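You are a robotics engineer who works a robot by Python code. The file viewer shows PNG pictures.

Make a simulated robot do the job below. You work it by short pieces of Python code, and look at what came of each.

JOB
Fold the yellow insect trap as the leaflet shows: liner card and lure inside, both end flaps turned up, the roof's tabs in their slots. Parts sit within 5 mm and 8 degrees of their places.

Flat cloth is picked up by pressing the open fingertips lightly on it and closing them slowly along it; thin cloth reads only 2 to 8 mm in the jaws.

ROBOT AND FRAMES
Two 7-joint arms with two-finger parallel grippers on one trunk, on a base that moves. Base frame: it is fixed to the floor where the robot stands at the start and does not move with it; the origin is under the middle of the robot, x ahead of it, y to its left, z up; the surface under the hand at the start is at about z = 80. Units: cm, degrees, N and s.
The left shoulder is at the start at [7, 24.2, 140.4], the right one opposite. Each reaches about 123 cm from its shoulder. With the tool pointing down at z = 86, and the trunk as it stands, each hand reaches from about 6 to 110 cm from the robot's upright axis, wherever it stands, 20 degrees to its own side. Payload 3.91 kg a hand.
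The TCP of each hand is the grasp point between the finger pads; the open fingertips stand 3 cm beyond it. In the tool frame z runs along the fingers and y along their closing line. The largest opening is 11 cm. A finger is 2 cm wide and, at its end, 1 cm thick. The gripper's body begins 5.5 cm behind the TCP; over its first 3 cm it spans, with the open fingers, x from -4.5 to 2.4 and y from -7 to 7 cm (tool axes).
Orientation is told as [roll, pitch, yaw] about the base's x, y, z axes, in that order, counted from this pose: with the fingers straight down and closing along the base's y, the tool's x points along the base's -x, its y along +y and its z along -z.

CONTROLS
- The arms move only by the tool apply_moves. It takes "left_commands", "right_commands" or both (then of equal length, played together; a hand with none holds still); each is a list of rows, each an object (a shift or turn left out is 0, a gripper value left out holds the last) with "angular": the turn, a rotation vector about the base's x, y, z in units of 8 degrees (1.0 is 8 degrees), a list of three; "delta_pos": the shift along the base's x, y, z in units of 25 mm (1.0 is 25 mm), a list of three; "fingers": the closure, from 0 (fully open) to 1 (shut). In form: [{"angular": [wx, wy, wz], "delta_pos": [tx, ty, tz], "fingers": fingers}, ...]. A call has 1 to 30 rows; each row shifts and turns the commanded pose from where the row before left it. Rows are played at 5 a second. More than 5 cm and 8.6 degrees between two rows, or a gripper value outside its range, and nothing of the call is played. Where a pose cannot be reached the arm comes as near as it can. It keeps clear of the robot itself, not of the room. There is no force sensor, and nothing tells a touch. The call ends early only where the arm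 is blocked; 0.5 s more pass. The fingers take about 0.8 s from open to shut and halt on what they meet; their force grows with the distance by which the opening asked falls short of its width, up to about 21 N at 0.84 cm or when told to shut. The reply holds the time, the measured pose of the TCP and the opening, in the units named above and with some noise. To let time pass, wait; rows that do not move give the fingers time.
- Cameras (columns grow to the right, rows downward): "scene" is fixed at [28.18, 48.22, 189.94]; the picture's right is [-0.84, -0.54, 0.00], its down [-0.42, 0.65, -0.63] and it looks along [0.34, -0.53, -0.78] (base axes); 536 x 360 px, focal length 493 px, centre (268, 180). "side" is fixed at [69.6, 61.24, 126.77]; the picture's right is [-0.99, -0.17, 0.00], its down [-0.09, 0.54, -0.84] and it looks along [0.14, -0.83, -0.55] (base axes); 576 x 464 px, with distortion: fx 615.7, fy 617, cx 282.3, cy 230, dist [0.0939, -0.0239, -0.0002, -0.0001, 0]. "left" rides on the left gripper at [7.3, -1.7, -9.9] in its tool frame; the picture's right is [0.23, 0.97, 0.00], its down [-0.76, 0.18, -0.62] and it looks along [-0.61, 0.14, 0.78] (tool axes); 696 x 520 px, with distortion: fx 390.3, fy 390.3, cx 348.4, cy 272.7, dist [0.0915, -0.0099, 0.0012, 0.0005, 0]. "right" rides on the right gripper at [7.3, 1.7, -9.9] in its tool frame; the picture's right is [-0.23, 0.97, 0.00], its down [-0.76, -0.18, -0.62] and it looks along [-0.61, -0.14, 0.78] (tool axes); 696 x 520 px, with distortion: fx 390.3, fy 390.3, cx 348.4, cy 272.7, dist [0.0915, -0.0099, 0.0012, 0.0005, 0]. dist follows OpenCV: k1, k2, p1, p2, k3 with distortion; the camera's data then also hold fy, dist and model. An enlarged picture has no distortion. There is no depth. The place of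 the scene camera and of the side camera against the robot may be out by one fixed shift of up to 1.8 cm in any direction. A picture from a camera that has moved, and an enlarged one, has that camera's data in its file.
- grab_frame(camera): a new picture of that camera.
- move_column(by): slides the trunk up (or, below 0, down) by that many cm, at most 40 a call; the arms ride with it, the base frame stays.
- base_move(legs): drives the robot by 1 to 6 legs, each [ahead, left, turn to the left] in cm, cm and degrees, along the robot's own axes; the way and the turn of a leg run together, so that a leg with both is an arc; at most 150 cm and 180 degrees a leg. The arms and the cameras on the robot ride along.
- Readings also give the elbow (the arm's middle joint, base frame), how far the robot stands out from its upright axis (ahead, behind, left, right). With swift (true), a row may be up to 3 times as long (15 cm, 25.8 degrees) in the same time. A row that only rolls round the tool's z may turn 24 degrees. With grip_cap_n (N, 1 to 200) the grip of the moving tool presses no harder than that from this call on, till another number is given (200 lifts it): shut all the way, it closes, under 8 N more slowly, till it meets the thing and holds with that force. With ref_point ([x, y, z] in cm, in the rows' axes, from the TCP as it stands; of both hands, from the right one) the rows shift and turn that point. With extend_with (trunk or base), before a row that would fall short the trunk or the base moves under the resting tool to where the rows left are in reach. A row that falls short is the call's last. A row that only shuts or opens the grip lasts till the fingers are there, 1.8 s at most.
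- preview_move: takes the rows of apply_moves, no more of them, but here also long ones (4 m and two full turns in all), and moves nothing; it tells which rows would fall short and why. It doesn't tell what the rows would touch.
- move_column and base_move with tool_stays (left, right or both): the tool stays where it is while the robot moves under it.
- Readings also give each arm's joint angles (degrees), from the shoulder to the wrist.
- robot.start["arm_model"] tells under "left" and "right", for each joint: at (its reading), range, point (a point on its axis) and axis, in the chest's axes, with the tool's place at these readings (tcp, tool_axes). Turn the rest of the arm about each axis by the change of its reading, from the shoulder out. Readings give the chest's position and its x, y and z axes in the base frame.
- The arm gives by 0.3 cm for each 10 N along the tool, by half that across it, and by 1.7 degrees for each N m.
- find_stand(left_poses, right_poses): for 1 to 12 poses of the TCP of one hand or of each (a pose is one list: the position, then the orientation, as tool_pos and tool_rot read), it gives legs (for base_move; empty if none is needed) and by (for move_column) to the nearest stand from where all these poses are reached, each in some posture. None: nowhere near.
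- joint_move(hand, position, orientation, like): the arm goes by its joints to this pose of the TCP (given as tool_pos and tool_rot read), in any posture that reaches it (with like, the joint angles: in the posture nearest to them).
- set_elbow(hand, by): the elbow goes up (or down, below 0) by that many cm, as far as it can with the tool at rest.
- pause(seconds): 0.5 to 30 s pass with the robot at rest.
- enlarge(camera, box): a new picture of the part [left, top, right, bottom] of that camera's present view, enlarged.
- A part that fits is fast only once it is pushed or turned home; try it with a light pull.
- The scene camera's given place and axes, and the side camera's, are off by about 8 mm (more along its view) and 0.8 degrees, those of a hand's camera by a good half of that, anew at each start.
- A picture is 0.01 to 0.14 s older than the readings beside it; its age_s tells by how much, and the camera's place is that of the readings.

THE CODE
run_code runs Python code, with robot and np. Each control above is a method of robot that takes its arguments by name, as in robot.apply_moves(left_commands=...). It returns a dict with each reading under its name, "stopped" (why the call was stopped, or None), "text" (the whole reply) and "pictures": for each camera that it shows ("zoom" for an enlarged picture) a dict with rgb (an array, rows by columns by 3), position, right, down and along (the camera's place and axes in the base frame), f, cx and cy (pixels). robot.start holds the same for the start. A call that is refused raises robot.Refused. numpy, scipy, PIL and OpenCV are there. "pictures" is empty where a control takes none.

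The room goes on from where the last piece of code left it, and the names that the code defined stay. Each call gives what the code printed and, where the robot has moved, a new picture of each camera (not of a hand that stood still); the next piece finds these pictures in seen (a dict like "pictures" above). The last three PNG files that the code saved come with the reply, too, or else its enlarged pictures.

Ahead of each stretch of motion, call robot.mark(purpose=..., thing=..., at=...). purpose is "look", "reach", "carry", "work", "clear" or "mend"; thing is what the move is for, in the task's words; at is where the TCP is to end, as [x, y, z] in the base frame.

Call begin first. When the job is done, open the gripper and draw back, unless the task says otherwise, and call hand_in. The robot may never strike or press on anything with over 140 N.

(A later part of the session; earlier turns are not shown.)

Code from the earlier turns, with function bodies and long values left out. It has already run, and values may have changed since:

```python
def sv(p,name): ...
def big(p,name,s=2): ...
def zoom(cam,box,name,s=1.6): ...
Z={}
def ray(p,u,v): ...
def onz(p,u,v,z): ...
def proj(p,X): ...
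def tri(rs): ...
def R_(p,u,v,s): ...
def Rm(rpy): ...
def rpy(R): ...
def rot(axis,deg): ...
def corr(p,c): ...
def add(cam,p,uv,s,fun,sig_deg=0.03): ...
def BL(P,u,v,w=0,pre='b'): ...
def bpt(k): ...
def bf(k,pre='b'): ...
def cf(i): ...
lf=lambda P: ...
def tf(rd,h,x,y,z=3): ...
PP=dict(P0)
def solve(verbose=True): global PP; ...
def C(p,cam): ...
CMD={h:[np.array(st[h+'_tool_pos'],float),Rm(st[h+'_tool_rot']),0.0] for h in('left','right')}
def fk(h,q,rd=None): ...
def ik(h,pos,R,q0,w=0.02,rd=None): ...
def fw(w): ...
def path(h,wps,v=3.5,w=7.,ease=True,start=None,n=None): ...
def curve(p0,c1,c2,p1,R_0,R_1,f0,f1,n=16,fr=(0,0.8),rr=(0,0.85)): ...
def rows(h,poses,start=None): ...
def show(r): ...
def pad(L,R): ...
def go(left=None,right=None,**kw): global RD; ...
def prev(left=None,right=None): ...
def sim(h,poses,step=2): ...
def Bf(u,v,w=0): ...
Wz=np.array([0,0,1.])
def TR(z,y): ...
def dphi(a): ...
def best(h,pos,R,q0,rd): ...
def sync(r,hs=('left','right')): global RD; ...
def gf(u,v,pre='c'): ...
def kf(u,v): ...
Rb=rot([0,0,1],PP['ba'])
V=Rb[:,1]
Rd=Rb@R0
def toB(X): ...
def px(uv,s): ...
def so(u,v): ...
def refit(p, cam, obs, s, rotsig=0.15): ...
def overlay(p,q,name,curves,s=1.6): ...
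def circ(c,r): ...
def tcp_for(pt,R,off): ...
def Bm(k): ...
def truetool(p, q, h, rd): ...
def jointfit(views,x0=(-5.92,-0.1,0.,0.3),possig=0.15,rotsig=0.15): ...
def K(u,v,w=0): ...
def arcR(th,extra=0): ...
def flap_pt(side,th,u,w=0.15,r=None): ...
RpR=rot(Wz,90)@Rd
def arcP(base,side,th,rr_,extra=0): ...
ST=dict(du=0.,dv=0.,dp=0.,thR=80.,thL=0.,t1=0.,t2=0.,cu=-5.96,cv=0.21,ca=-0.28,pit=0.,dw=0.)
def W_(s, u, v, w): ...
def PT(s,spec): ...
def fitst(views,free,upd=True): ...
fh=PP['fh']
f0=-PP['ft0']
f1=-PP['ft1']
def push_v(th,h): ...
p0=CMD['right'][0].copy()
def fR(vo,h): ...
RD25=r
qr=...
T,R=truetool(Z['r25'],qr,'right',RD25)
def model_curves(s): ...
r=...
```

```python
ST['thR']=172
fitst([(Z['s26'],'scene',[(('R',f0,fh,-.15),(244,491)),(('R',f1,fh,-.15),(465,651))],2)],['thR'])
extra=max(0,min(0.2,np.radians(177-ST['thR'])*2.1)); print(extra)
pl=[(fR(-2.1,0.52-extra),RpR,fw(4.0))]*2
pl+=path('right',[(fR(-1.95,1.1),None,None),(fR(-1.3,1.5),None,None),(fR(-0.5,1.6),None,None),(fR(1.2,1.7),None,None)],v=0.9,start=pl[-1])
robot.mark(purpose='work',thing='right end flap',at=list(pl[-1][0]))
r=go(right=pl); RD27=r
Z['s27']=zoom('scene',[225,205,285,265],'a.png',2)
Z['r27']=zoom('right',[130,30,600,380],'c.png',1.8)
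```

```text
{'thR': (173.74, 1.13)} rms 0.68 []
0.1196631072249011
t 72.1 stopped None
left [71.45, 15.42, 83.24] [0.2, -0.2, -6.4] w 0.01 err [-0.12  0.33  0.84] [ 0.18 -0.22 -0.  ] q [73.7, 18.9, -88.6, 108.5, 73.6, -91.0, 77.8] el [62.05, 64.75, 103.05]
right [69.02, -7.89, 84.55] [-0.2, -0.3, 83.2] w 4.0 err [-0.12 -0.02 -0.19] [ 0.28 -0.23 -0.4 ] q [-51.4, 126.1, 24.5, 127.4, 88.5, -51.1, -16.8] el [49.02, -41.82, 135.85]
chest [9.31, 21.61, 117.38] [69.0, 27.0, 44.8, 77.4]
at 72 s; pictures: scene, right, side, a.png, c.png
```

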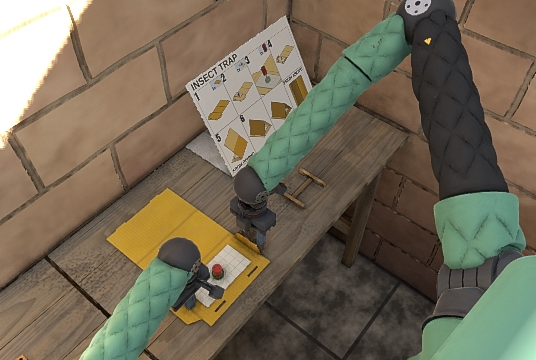

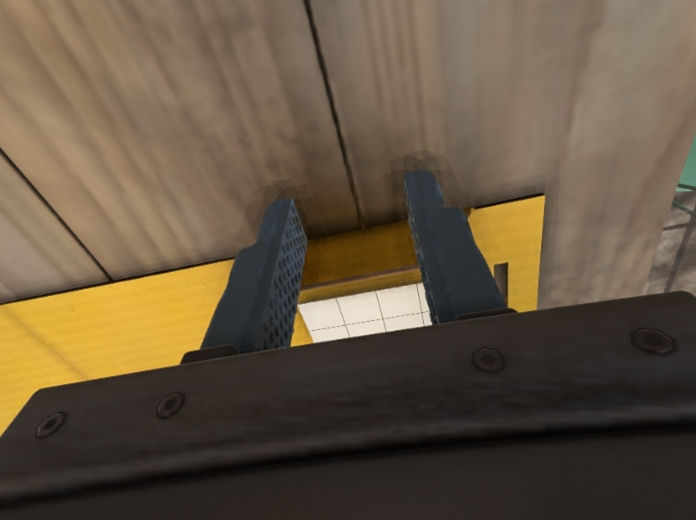

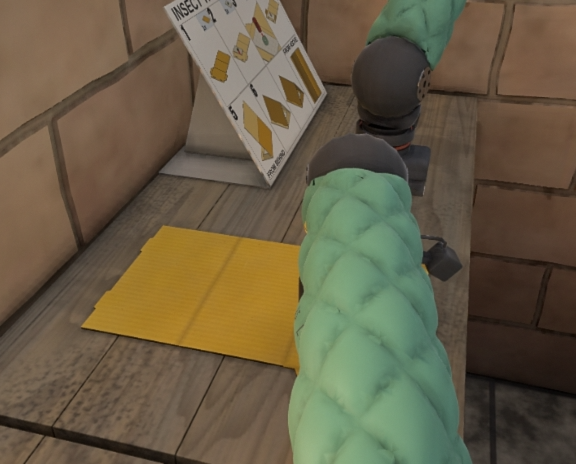

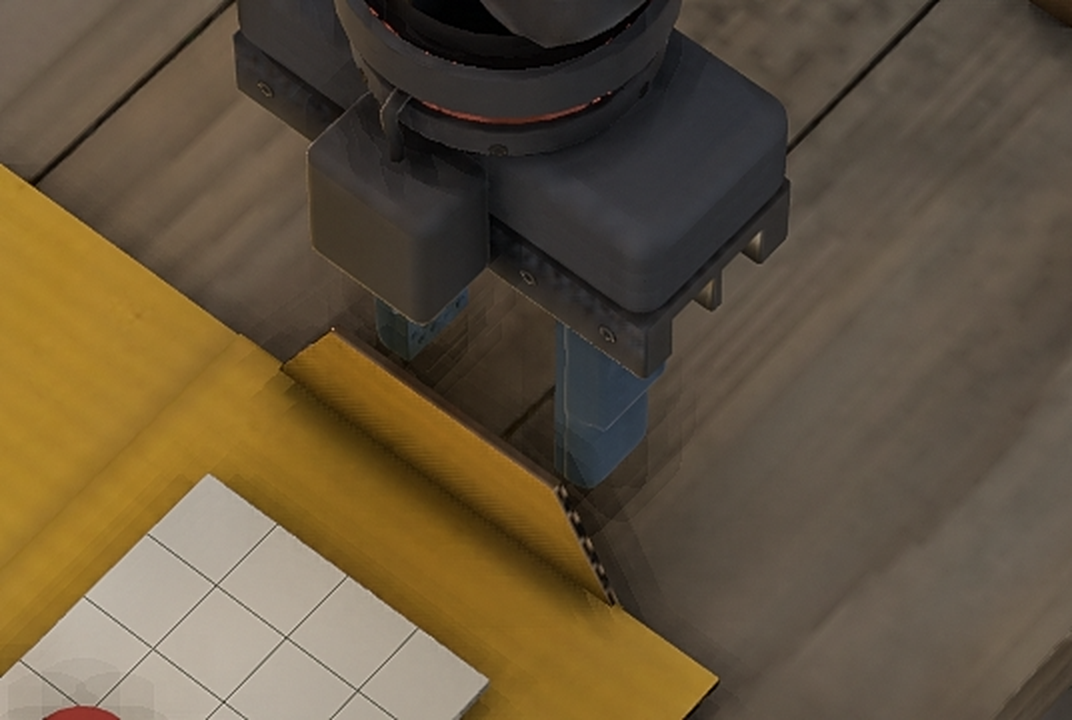

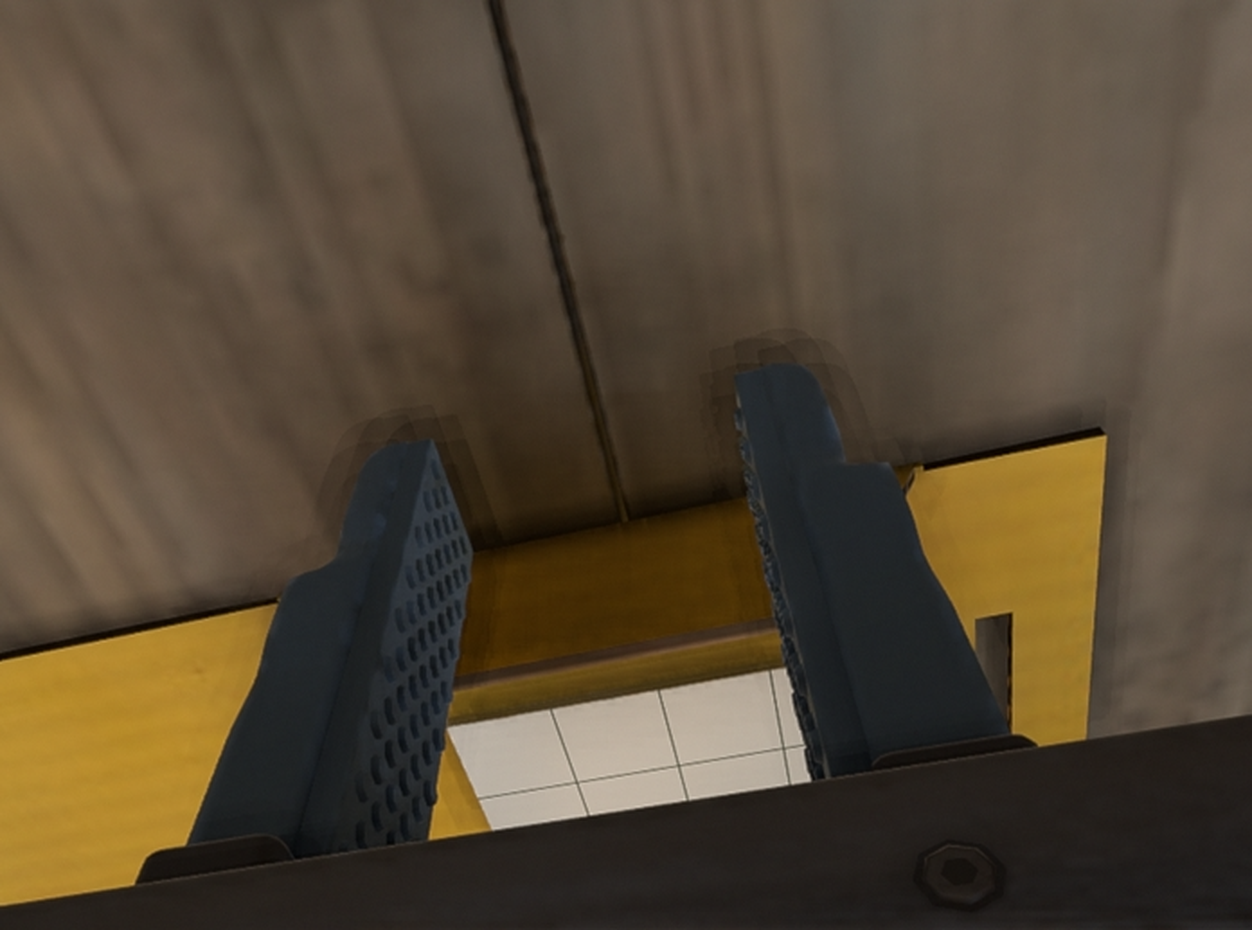

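```python
ST['thR']=88
fitst([(Z['s27'],'scene',[(('R',f0,fh,.15),(331,333)),(('R',f1,fh,.15),(553,490))],2)],['thR'])
def Fp(u,v,z): X=W_(ST,u,v,0.15); X[2]=z; return X
pRh=Fp(-5.95,-5.8,82.6); p0=CMD['right'][0]
plR=path('right',curve(p0,p0+[0,0,6]-0.5*V,pRh+[0,0,9],pRh+[0,0,1.6],CMD['right'][1],RpR,fw(4.0),fw(9.6),n=24,fr=(0,0.6)),n=11)
plR+=[(pRh+[0,0,0.9],RpR,fw(9.6)),(pRh+[0,0,0.4],RpR,fw(9.6)),(pRh,RpR,fw(9.6))]
RpL=rot(Wz,-90)@Rd
pP=Fp(-6,PP['W']+2.25+1.0-0.12,82.8); p0=CMD['left'][0]
a=[(p0+[0,0,1.3],CMD['left'][1],1.0)]
plL=a+path('left',curve(a[0][0],a[0][0]+[0,0,2.5],pP+[0,0,3.5],pP+[0,0,0.9],CMD['left'][1],RpL,1.0,fw(8.6),n=24,rr=(0,1),fr=(0.25,0.85)),n=12,ease=False,start=a[0])
plL+=[(pP+[0,0,0.35],RpL,fw(8.6)),(pP,RpL,fw(8.4))]
for a_,b_ in zip(*pad(plL,plR)): print(toB(a_[0]),rpy(a_[1]).round(),round(11*(1-a_[2]),1),toB(b_[0]),round(11*(1-b_[2]),1))
prev(plL,plR)
```

```text
{'thR': (89.68, 0.74)} rms 0.42 []
[-6.  10.2  3.6] [ 0.  0. -6.] 0.0 [ -5.85 -12.89   5.01] 4.2
[-6.   10.28  4.17] [  0.   0. -14.] 0.0 [ -5.85 -12.84   6.08] 4.8
[-5.99 10.51  4.65] [  0.   0. -21.] 0.0 [ -5.84 -12.35   7.55] 5.8
[-5.97 10.84  5.02] [  0.   0. -29.] 0.0 [ -5.82 -11.33   8.74] 7.0
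[-5.95 11.27  5.29] [  0.   0. -36.] 1.2 [-5.8  -9.9   9.36] 8.3
[-5.93 11.75  5.46] [  0.   0. -44.] 2.4 [-5.77 -8.35  9.21] 9.5
[-5.91 12.26  5.51] [  0.   0. -51.] 3.6 [-5.75 -7.05  8.35] 9.6
[-5.88 12.77  5.47] [  0.   0. -59.] 4.8 [-5.74 -6.21  7.03] 9.6
[-5.86 13.25  5.31] [  0.   0. -66.] 6.0 [-5.73 -5.79  5.53] 9.6
[-5.84 13.68  5.05] [  0.   0. -74.] 7.2 [-5.73 -5.69  4.46] 9.6
[-5.82 14.01  4.68] [  0.   0. -81.] 8.4 [-5.73 -5.68  4.1 ] 9.6
[-5.81 14.24  4.2 ] [  0.   0. -89.] 8.6 [-5.73 -5.68  3.4 ] 9.6
[-5.81 14.32  3.6 ] [  0.   0. -96.] 8.6 [-5.73 -5.68  2.9 ] 9.6
[-5.81 14.32  3.05] [  0.   0. -96.] 8.6 [-5.73 -5.68  2.5 ] 9.6
[-5.81 14.32  2.7 ] [  0.   0. -96.] 8.4 [-5.73 -5.68  2.5 ] 9.6
every row is in reach
at 72 s; pictures: scene, side
```

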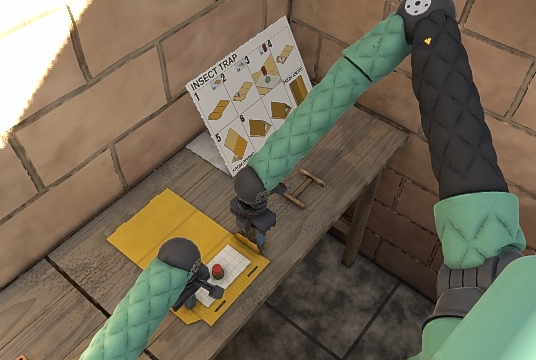

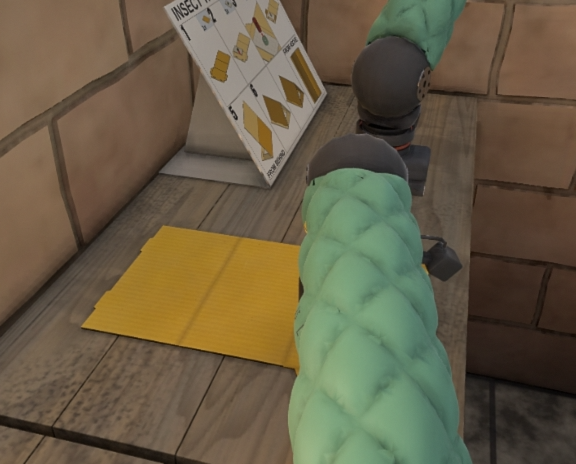

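```python
robot.mark(purpose='reach',thing='left end flap',at=list(pP))
r=go(plL,plR,grip_cap_n=200)
if not r['stopped']:
    r=go(left=[(pP,RpL,fw(5.0))],grip_cap_n=8); RD28=r
Z['l28']=zoom('left',[110,30,580,380],'a.png',1.8)
Z['r28']=zoom('right',[60,30,660,380],'b.png',1.8)
Z['s28']=zoom('scene',[150,220,280,335],'c.png',2)
```

```text
t 75.7 stopped None
left [71.99, 19.26, 82.89] [0.0, 0.0, -96.7] w 8.4 err [-0.22  0.1   0.09] [ 0.   0.  -0.3] q [79.2, 22.7, -94.6, 110.1, 77.2, -85.2, -13.4] el [61.87, 68.4, 107.25]
right [70.15, -0.67, 83.13] [0.0, 0.0, 83.2] w 9.52 err [0.09 0.05 0.53] [ 0.   0.  -0.4] q [-57.3, 135.3, 29.6, 126.0, 88.8, -48.2, -8.7] el [55.64, -35.53, 135.97]
chest [9.25, 21.57, 117.29] [69.3, 27.0, 48.9, 71.0]
t 76.7 stopped None
left [72.04, 19.3, 82.99] [0.0, 0.1, -96.4] w 7.14 err [-0.17  0.14  0.19] [ 0.1  -0.01 -0.  ] q [79.2, 22.7, -94.6, 110.1, 77.2, -85.3, -13.1] el [61.87, 68.4, 107.25]
right [70.15, -0.66, 83.13] [0.0, 0.1, 83.2] w 9.52 err [0.09 0.06 0.53] [-0.1   0.01 -0.4 ] q [-57.2, 135.3, 29.6, 126.0, 88.8, -48.3, -8.6] el [55.61, -35.46, 136.15]
chest [9.29, 21.57, 117.28] [69.3, 27.0, 48.9, 71.0]
at 77 s; pictures: scene, right, left, side, a.png, b.png, c.png
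```

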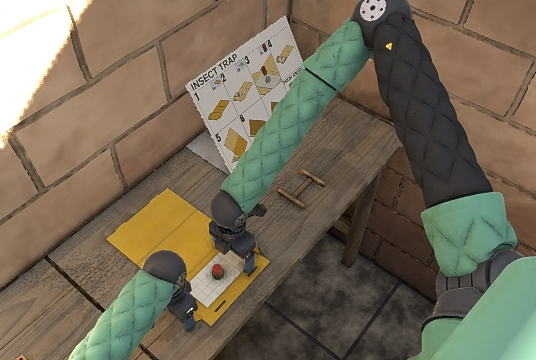

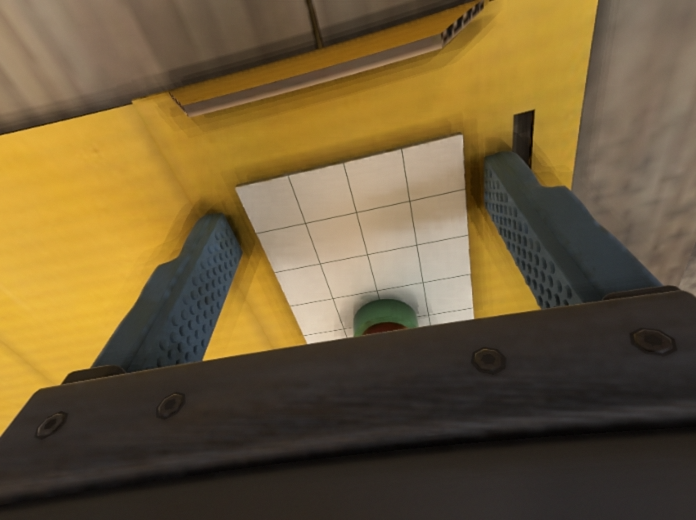

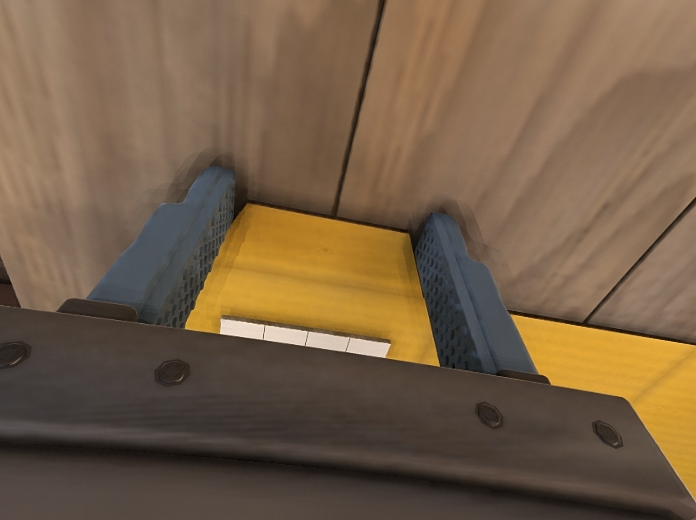

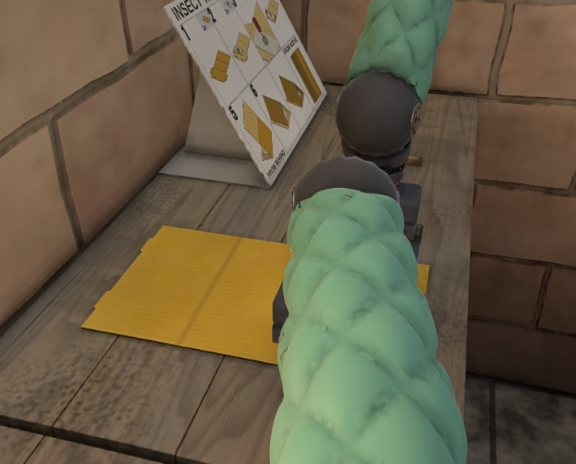

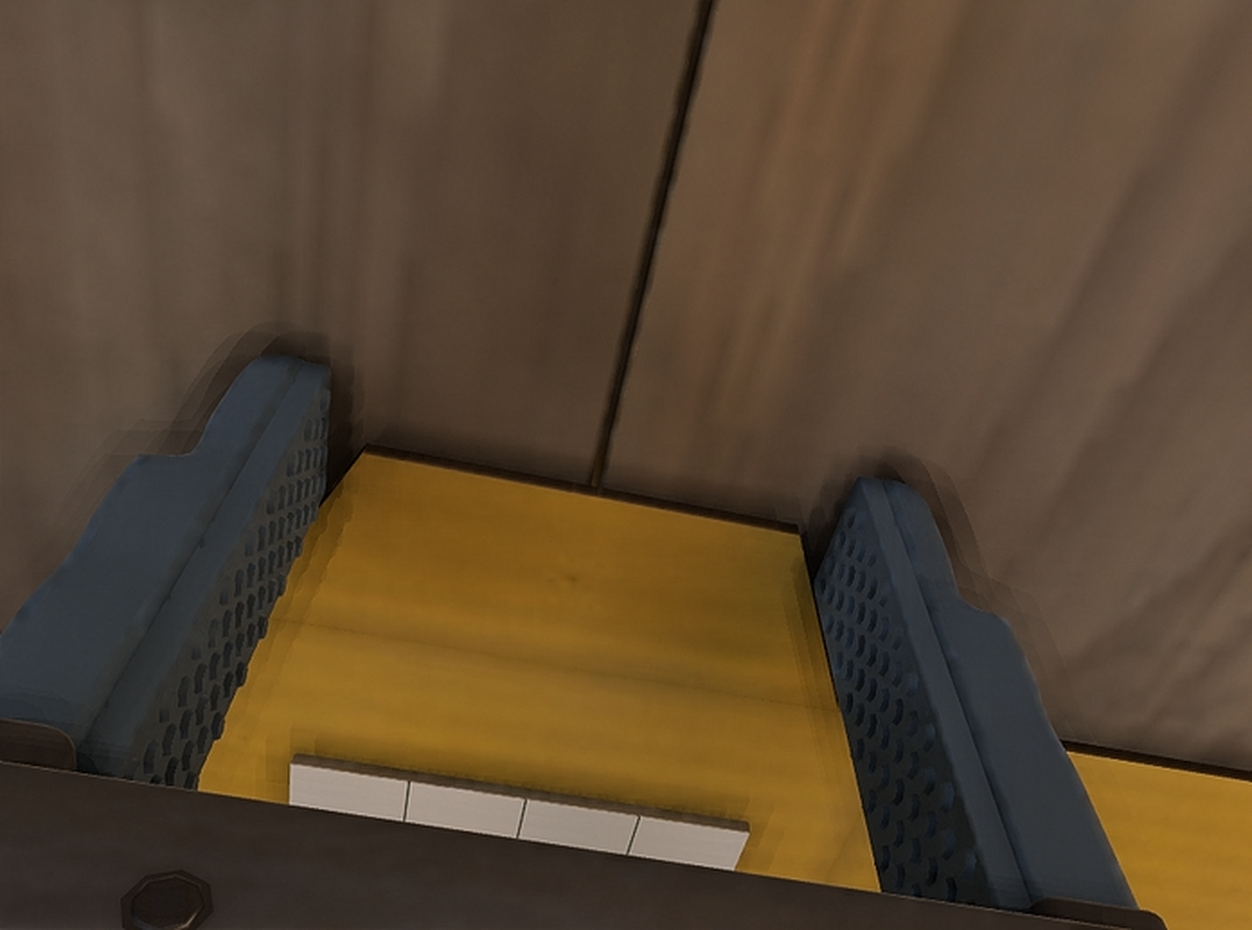

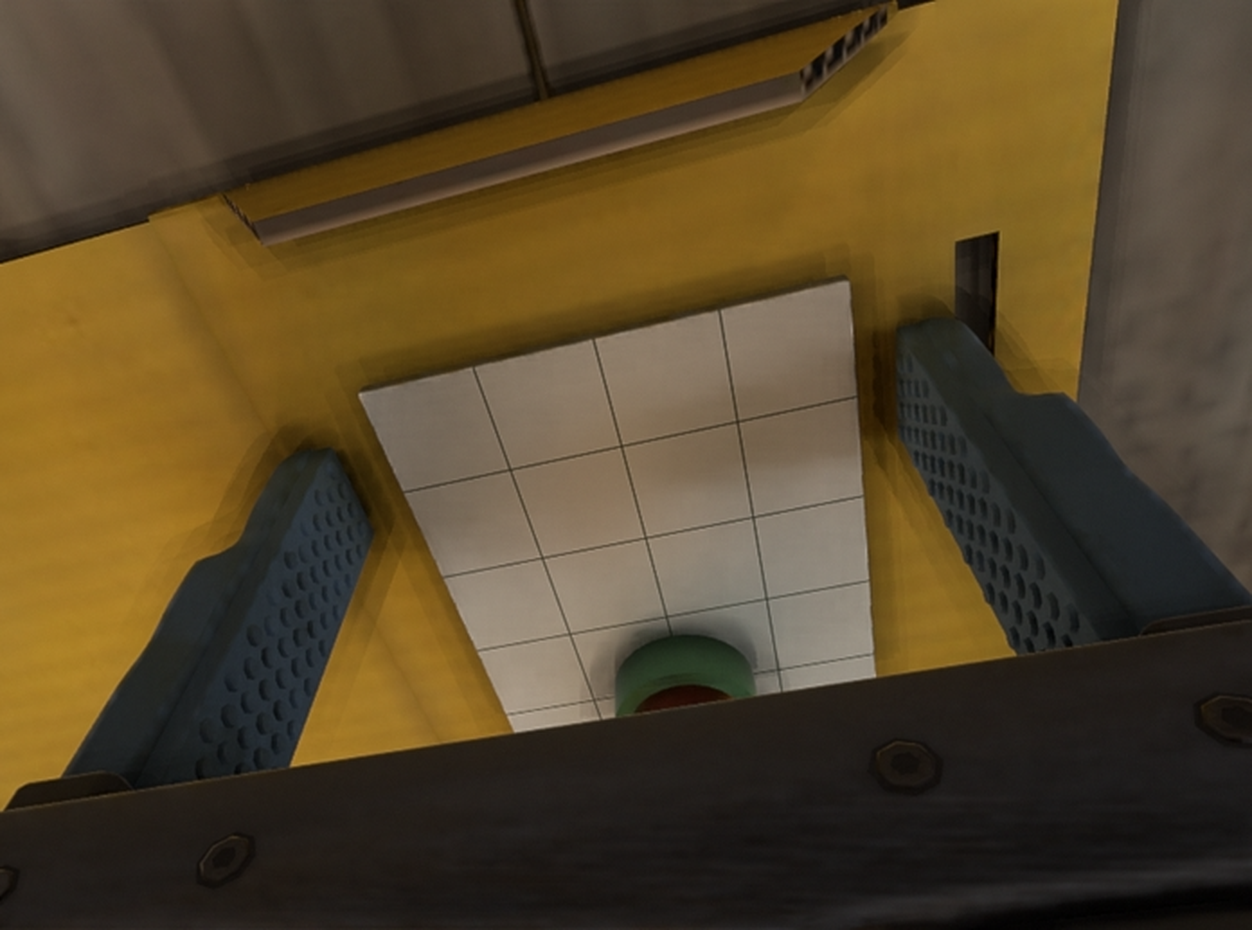

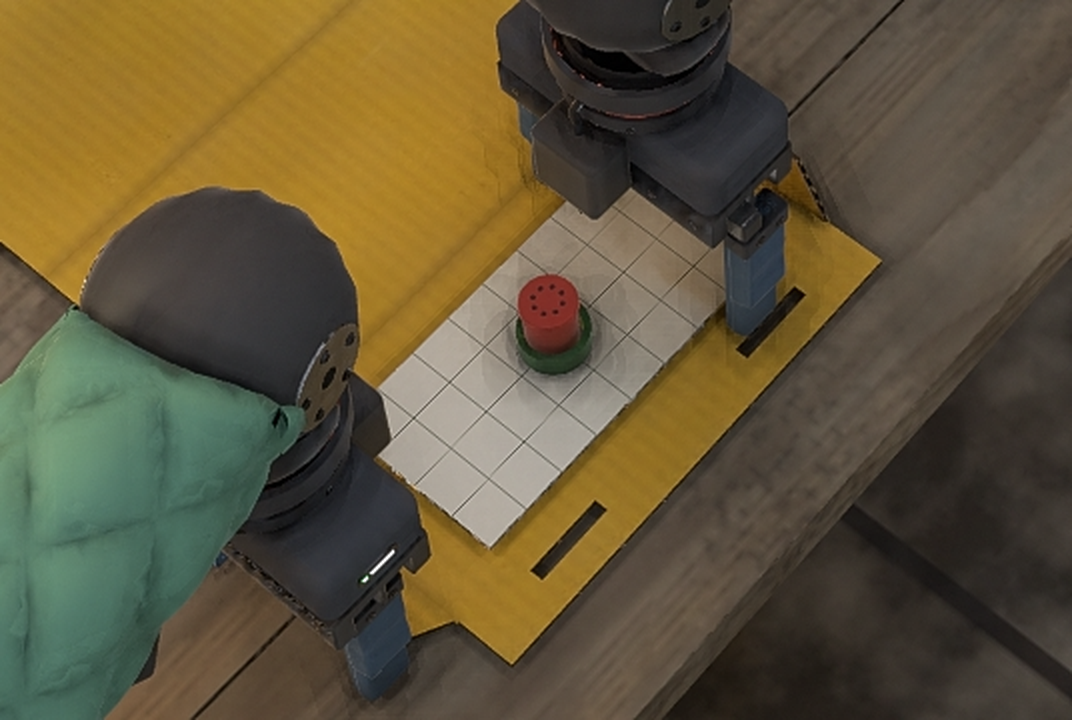

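```python
ql,=fitst([(Z['l28'],'left',[(('B','fLtip_n'),(364,453)),(('B','fLtip_f'),(800,535)),(('K',-4,8),(290,764)),(('K',4,8),(750,833)),(('K',-2,8),(408,781)),(('K',0,8),(525,799)),(('K',2,8),(638,816))],1.8)],['thL'],upd=False)
T,R=truetool(Z['l28'],ql,'left',RD28); hL=W_(ST,-6,PP['W'],0); print('finger inner tip edge',Rb.T@(T+R@[-1,0,3]-hL),'cmd',Rb.T@(CMD['left'][0]+RpL@[-1,0,3]-hL))
base=CMD['left'][0].copy()+[0,0,0.14]; rr_=2.15
pl=[(arcP(base,1,t,rr_,e),RpL,fw(5.0)) for t,e in ((2,0),(9,.03),(18,.08),(27,.14),(36,.22),(44,.3),(52,.3),(59,.3),(64,.3),(66,.3))]
robot.mark(purpose='work',thing='left end flap',at=list(pl[-1][0]))
r=go(left=pl); RD29=r
Z['l29']=zoom('left',[110,30,580,380],'a.png',1.8)
Z['s29']=zoom('scene',[150,220,280,335],'c.png',2)
```

```text
{'thL': (0.0, 100.0)} rms 0.84 [array([ 0.26,  0.1 ,  0.19, -0.26, -0.08,  0.32])]
finger inner tip edge [0.12 2.09 0.12] cmd [-0.    2.13 -0.15]
t 79.1 stopped None
left [71.86, 17.97, 85.17] [-0.2, 0.5, -96.3] w 7.01 err [-0.19  0.27  0.19] [0.52 0.14 0.1 ] q [80.6, 21.2, -93.9, 109.9, 78.9, -86.7, -11.9] el [62.54, 67.11, 108.66]
right [70.16, -0.66, 83.13] [0.0, 0.1, 83.2] w 9.52 err [0.1  0.06 0.53] [-0.1   0.01 -0.4 ] q [-57.5, 135.4, 29.5, 125.9, 88.5, -48.1, -8.5] el [55.65, -35.27, 135.82]
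chest [9.3, 21.61, 117.48] [69.5, 27.0, 47.4, 70.9]
at 79 s; pictures: scene, left, side, a.png, c.png
```

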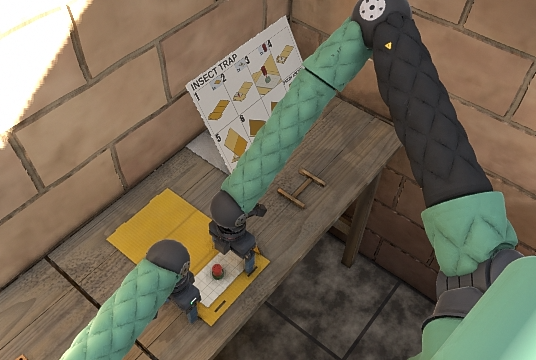

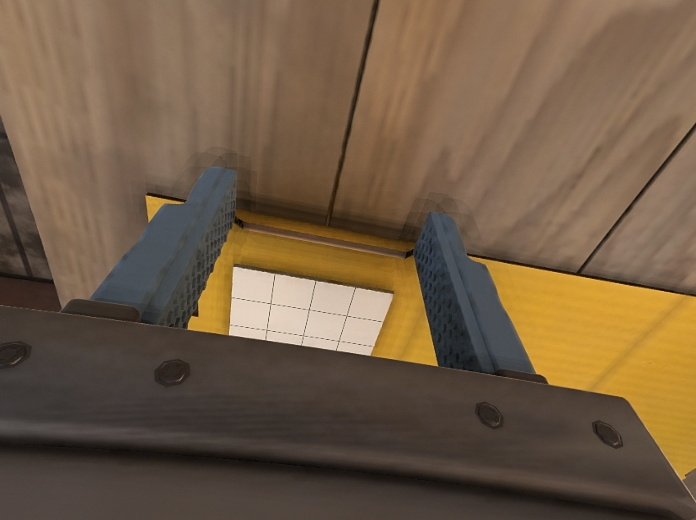

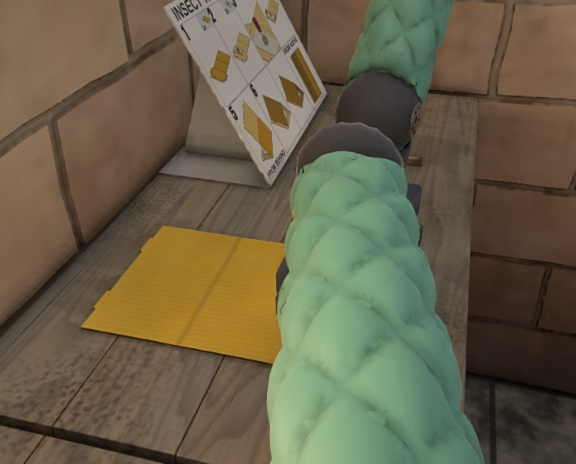

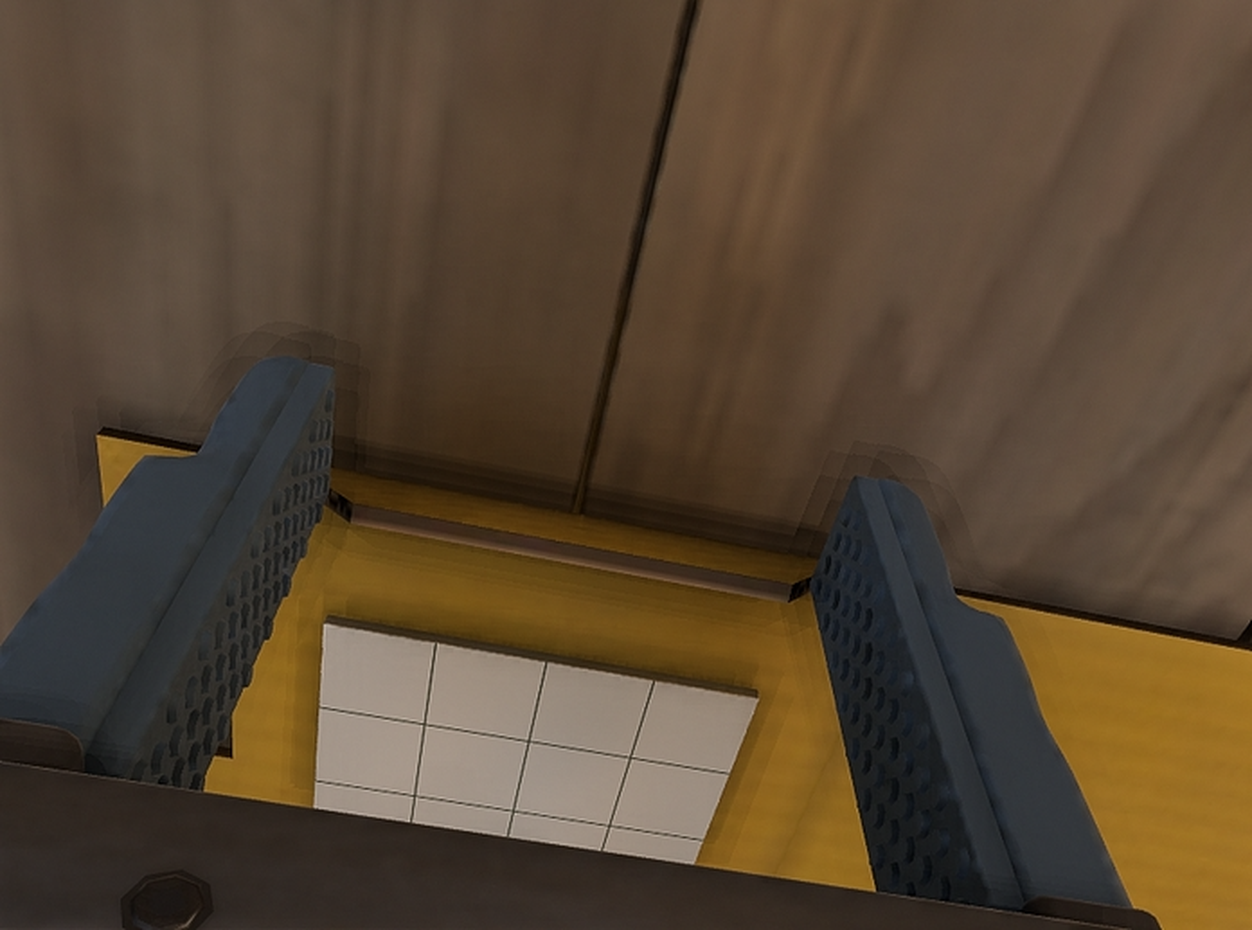

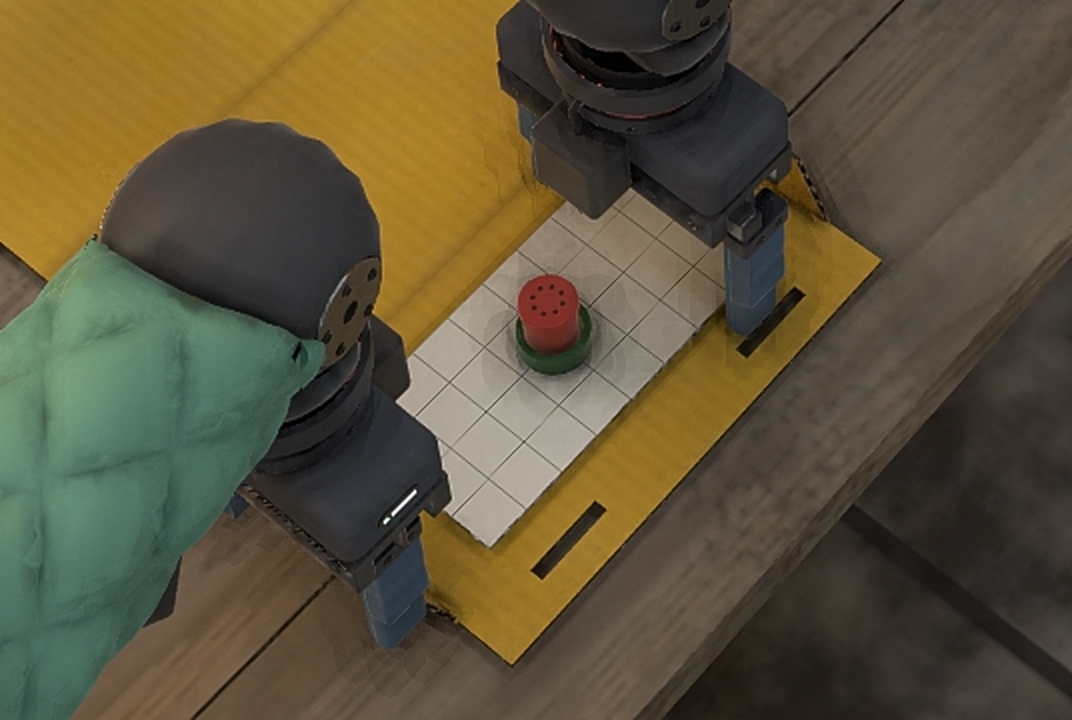

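```python
ST['thL']=68
ql,=fitst([(Z['l29'],'left',[(('L',f1,fh,.15),(349,523)),(('L',f0,fh,.15),(789,602)),(('B','nearL'),(96,435)),(('K',-4,8),(323,623)),(('K',4,8),(758,698)),(('K',-2,8),(436,643)),(('K',0,8),(546,662)),(('K',2,8),(653,682)),(('K',0,6),(530,741)),(('K',-2,6),(426,725)),(('K',2,6),(631,757))],1.8)],['thL'])
T,R=truetool(Z['l29'],ql,'left',RD29); cur=Rb.T@(T+R@[-1,0,3]-hL); print('finger inner tip edge',cur,'cmd',Rb.T@(CMD['left'][0]+RpL@[-1,0,3]-hL))
def fL(vo,h): return hL+vo*V+h*Wz-RpL@np.array([-1,0,3.])
c0=Rb.T@(CMD['left'][0]+RpL@[-1,0,3]-hL)
def arcL(th,r_=2.05): t=np.radians(th); return fL(r_*np.cos(t)+0.15*np.sin(t)-0.15,r_*np.sin(t)-0.15*np.cos(t)-0.02)
for t in (66,80,100,130,169): print(t,Rb.T@(arcL(t)+RpL@[-1,0,3]-hL))
```

```text
{'thL': (66.95, 0.44)} rms 1.06 [array([ 0.37,  0.25,  0.2 , -0.27, -0.32,  0.48])]
finger inner tip edge [0.16 0.76 2.39] cmd [-0.    0.66  2.03]
66 [0.   0.82 1.79]
80 [-0.    0.35  1.97]
100 [ 0.   -0.36  2.02]
130 [-0.   -1.35  1.65]
169 [-0.   -2.13  0.52]
at 79 s; pictures: none, as the robot has not moved
```

```python
pl=[(arcL(t,2.13),RpL,fw(4.0)) for t in (78,88,100,112,123,130,133)]
robot.mark(purpose='work',thing='left end flap',at=list(pl[-1][0]))
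r=go(left=pl,grip_cap_n=14); RD30=r
Z['l30']=zoom('left',[110,30,580,380],'a.png',1.8)
Z['s30']=zoom('scene',[150,220,280,335],'c.png',2)
```

```text
t 80.7 stopped None
left [71.6, 15.77, 85.51] [0.1, 0.2, -96.2] w 6.96 err [-0.21  0.21  0.92] [ 0.19 -0.12  0.2 ] q [80.4, 19.1, -93.5, 109.0, 78.6, -86.7, -10.6] el [62.93, 65.26, 108.77]
right [70.16, -0.65, 83.12] [0.0, 0.1, 83.2] w 9.52 err [0.1  0.07 0.52] [-0.1   0.01 -0.4 ] q [-57.6, 135.4, 29.6, 125.8, 88.6, -48.1, -8.6] el [55.87, -35.69, 136.02]
chest [9.04, 21.6, 117.4] [69.6, 27.0, 45.3, 70.9]
at 81 s; pictures: scene, left, side, a.png, c.png
```

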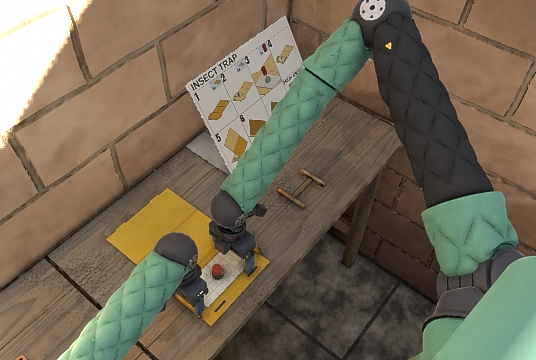

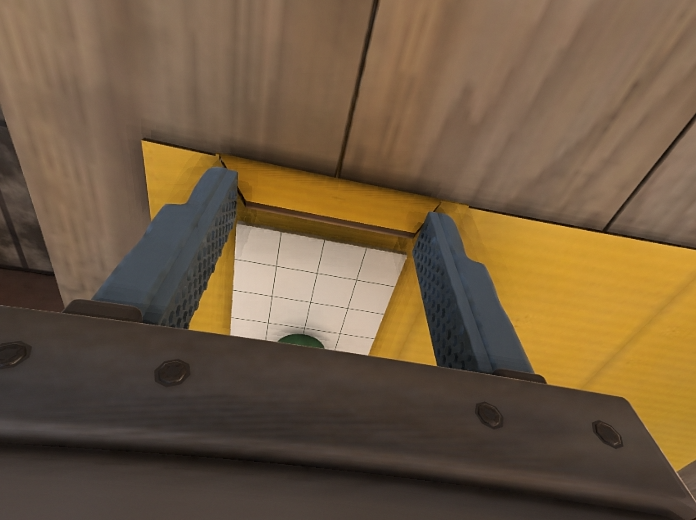

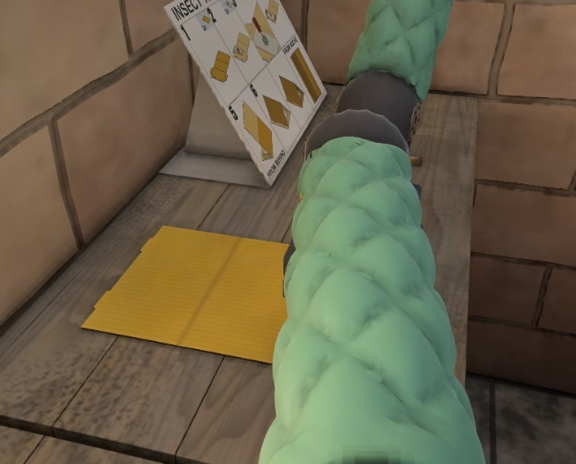

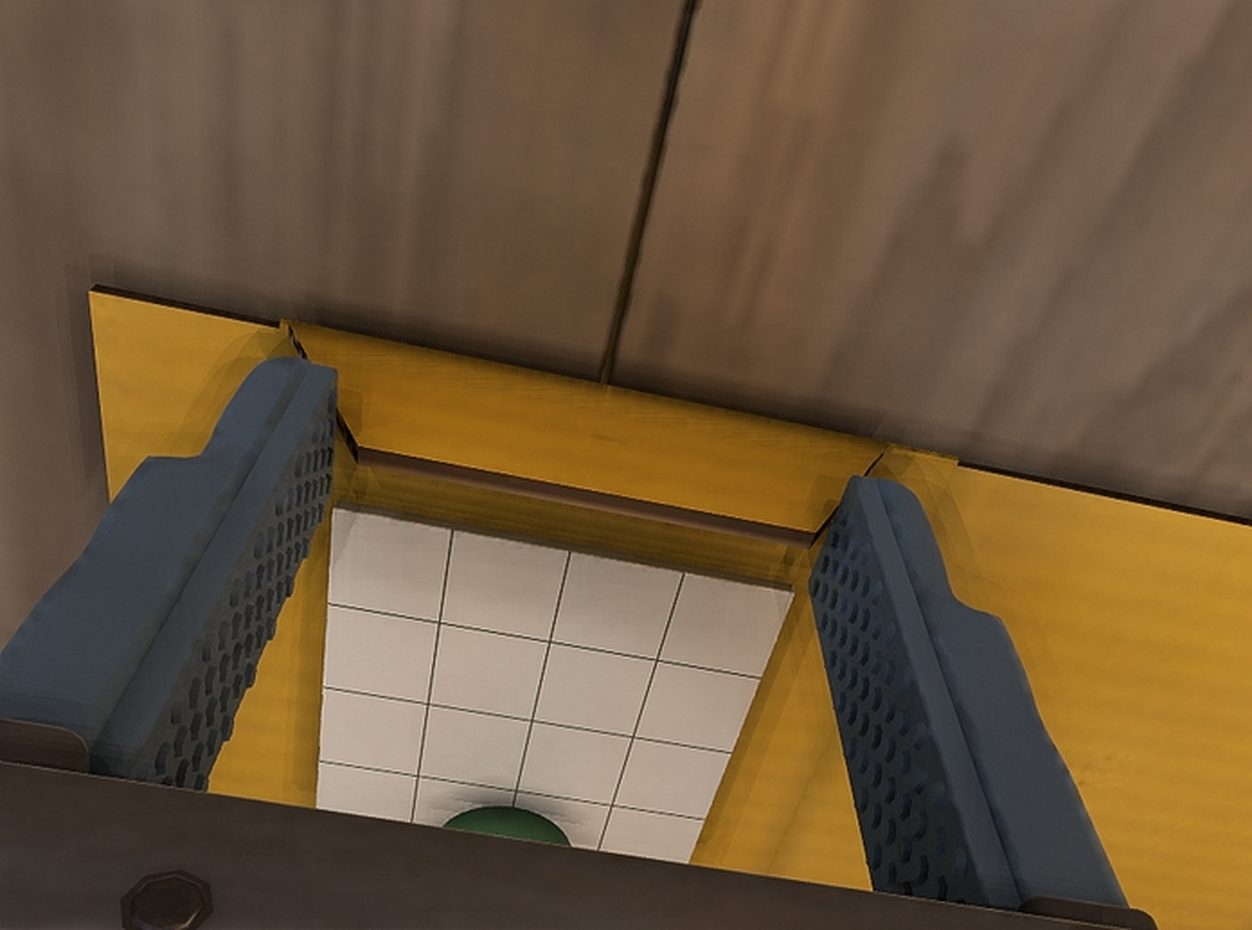

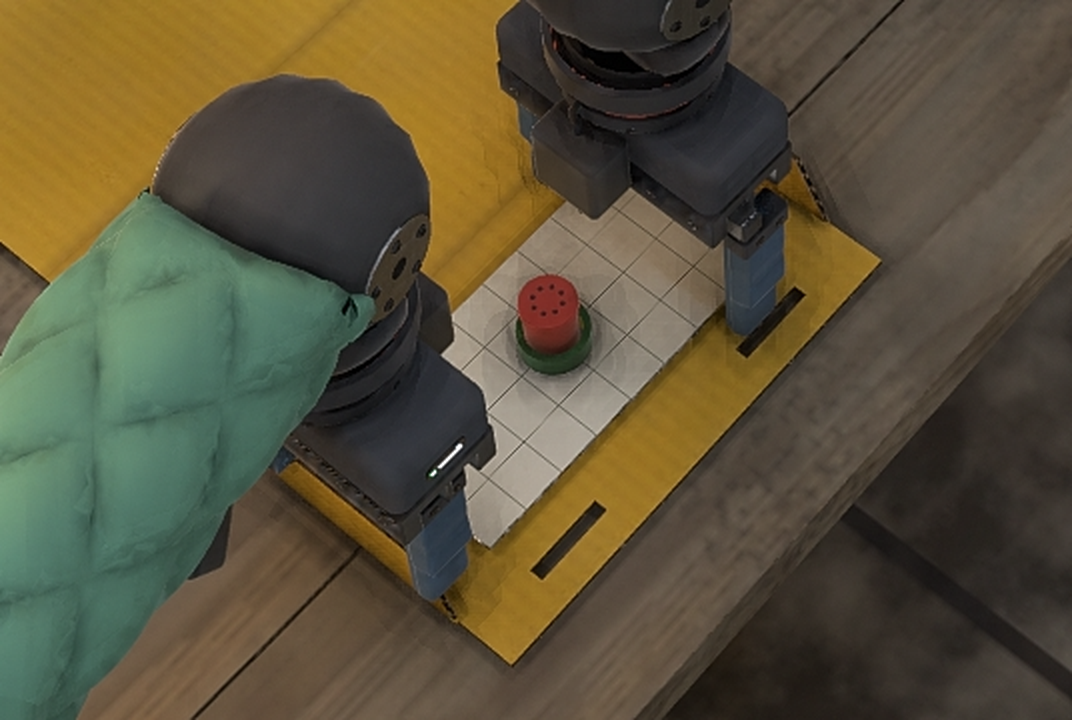

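```python
ST['thL']=92
ql,=fitst([(Z['l30'],'left',[(('L',f1,fh,.15),(356,463)),(('L',f0,fh,.15),(810,549)),(('L',f1,fh,-.15),(359,447)),(('L',f0,fh,-.15),(813,533)),(('B','nearL'),(89,291)),(('K',-4,8),(331,509)),(('K',4,8),(795,593)),(('K',-2,8),(453,531)),(('K',0,8),(569,552)),(('K',2,8),(684,574)),(('K',0,6),(550,642)),(('K',-2,6),(440,623)),(('K',2,6),(657,660)),(('K',0,2),(518,790))],1.8)],['thL'])
T,R=truetool(Z['l30'],ql,'left',RD30); cur=Rb.T@(T+R@[-1,0,3]-hL); print('finger inner tip edge',cur,'cmd',Rb.T@(CMD['left'][0]+RpL@[-1,0,3]-hL))
zoom('left',[200,140,290,230],'a.png',1.7);zoom('left',[380,180,470,270],'b.png',1.7); zoom('scene',[175,290,215,322],'c.png',1.7)
```

```text
{'thL': (91.93, 0.39)} rms 1.06 [array([ 0.36,  0.2 , -0.  , -0.1 , -0.65,  0.39])]
finger inner tip edge [ 0.07 -1.44  2.62] cmd [-0.   -1.49  1.64]
at 81 s; pictures: a.png, b.png, c.png
```

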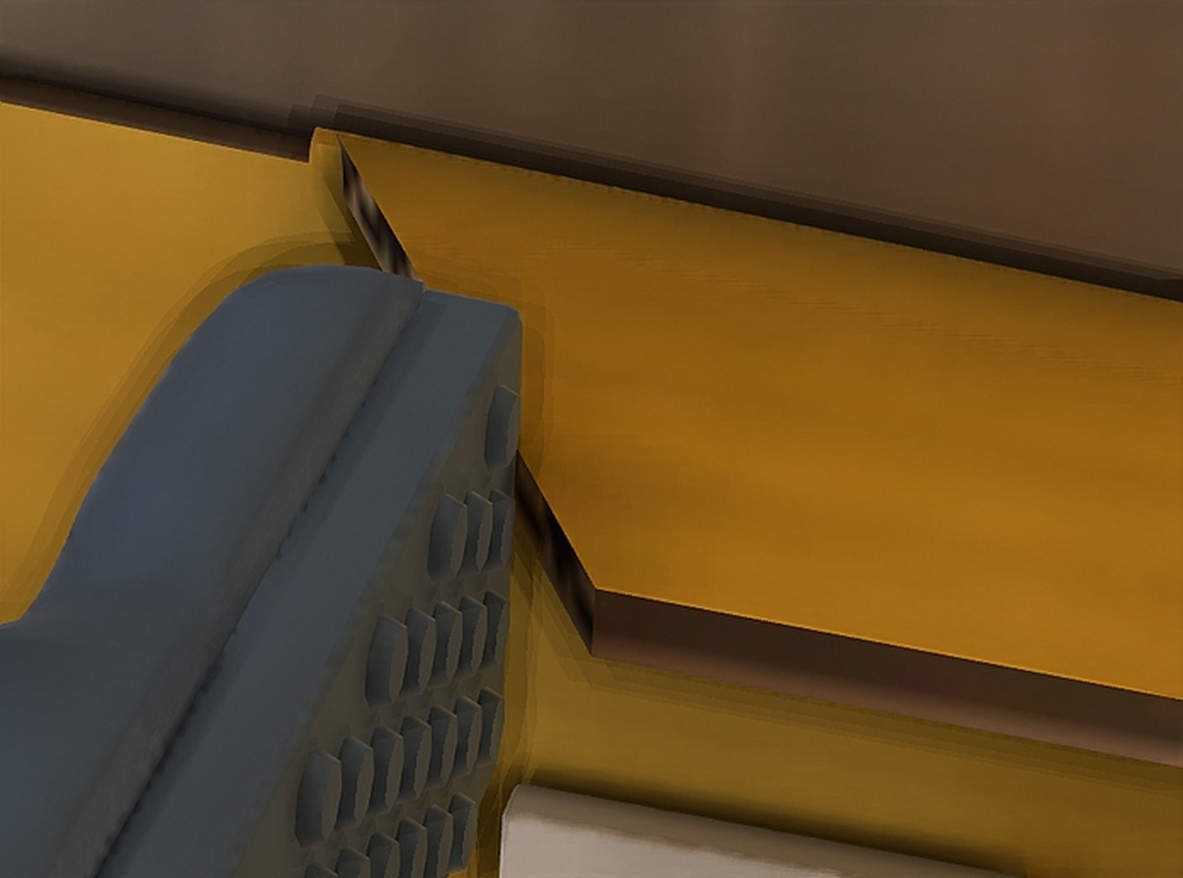

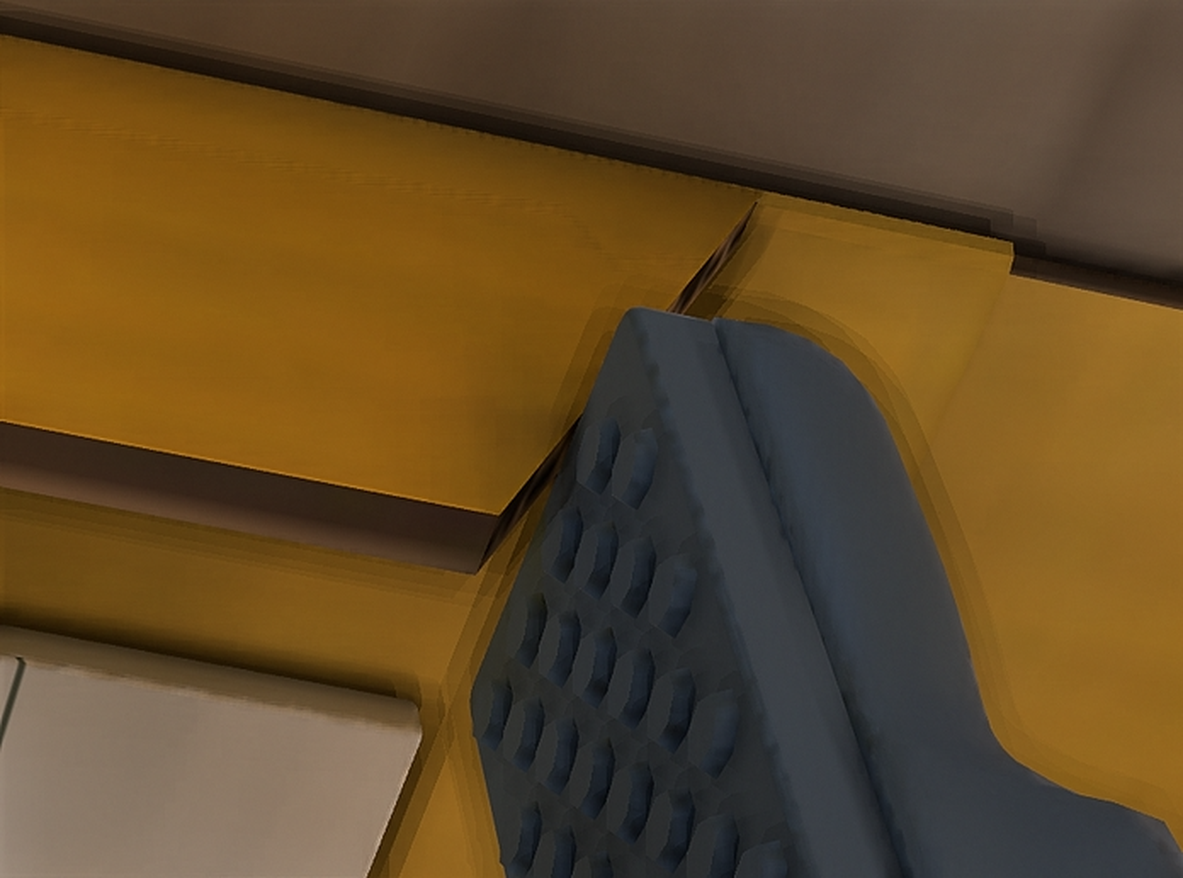

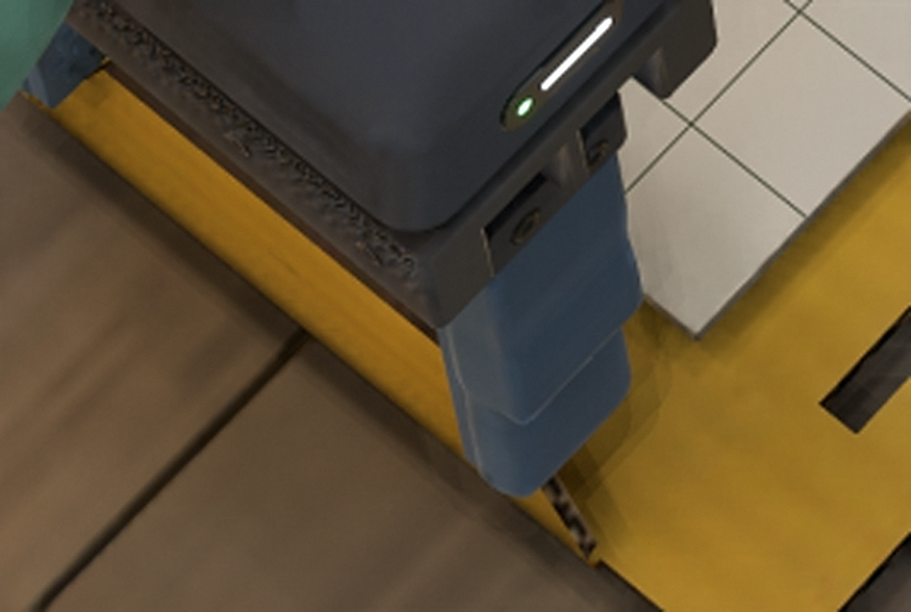

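```python
pl=[(fL(-1.35,2.3),RpL,fw(7.0)),(fL(-1.1,2.8),RpL,fw(7.6))]
pl+=path('left',[(fL(1.0,3.2),None,fw(7.6)),(fL(2.6,3.0),None,fw(5.0)),(fL(3.1,2.2),None,fw(4.0)),(fL(3.0,1.1),None,fw(4.0))],v=1.2,start=pl[-1])
robot.mark(purpose='mend',thing='left end flap',at=list(pl[-1][0]))
r=go(left=pl,grip_cap_n=14); RD31=r
Z['l31']=zoom('left',[110,30,580,380],'a.png',1.8)
Z['s31']=zoom('scene',[150,220,280,335],'c.png',2)
```

```text
t 83.0 stopped None
left [72.24, 20.2, 84.17] [-0.4, 0.0, -96.5] w 3.96 err [-0.07  0.18  0.12] [ 0.04  0.4  -0.1 ] q [79.9, 23.7, -94.2, 110.6, 78.4, -85.6, -13.9] el [61.53, 69.19, 108.23]
right [70.17, -0.64, 83.13] [0.0, 0.0, 83.2] w 9.52 err [0.11 0.08 0.53] [ 0.   0.  -0.4] q [-57.5, 135.4, 29.6, 126.0, 88.5, -48.1, -8.4] el [55.82, -35.38, 136.23]
chest [9.24, 21.62, 117.5] [69.6, 27.0, 49.8, 70.9]
at 83 s; pictures: scene, left, side, a.png, c.png
```

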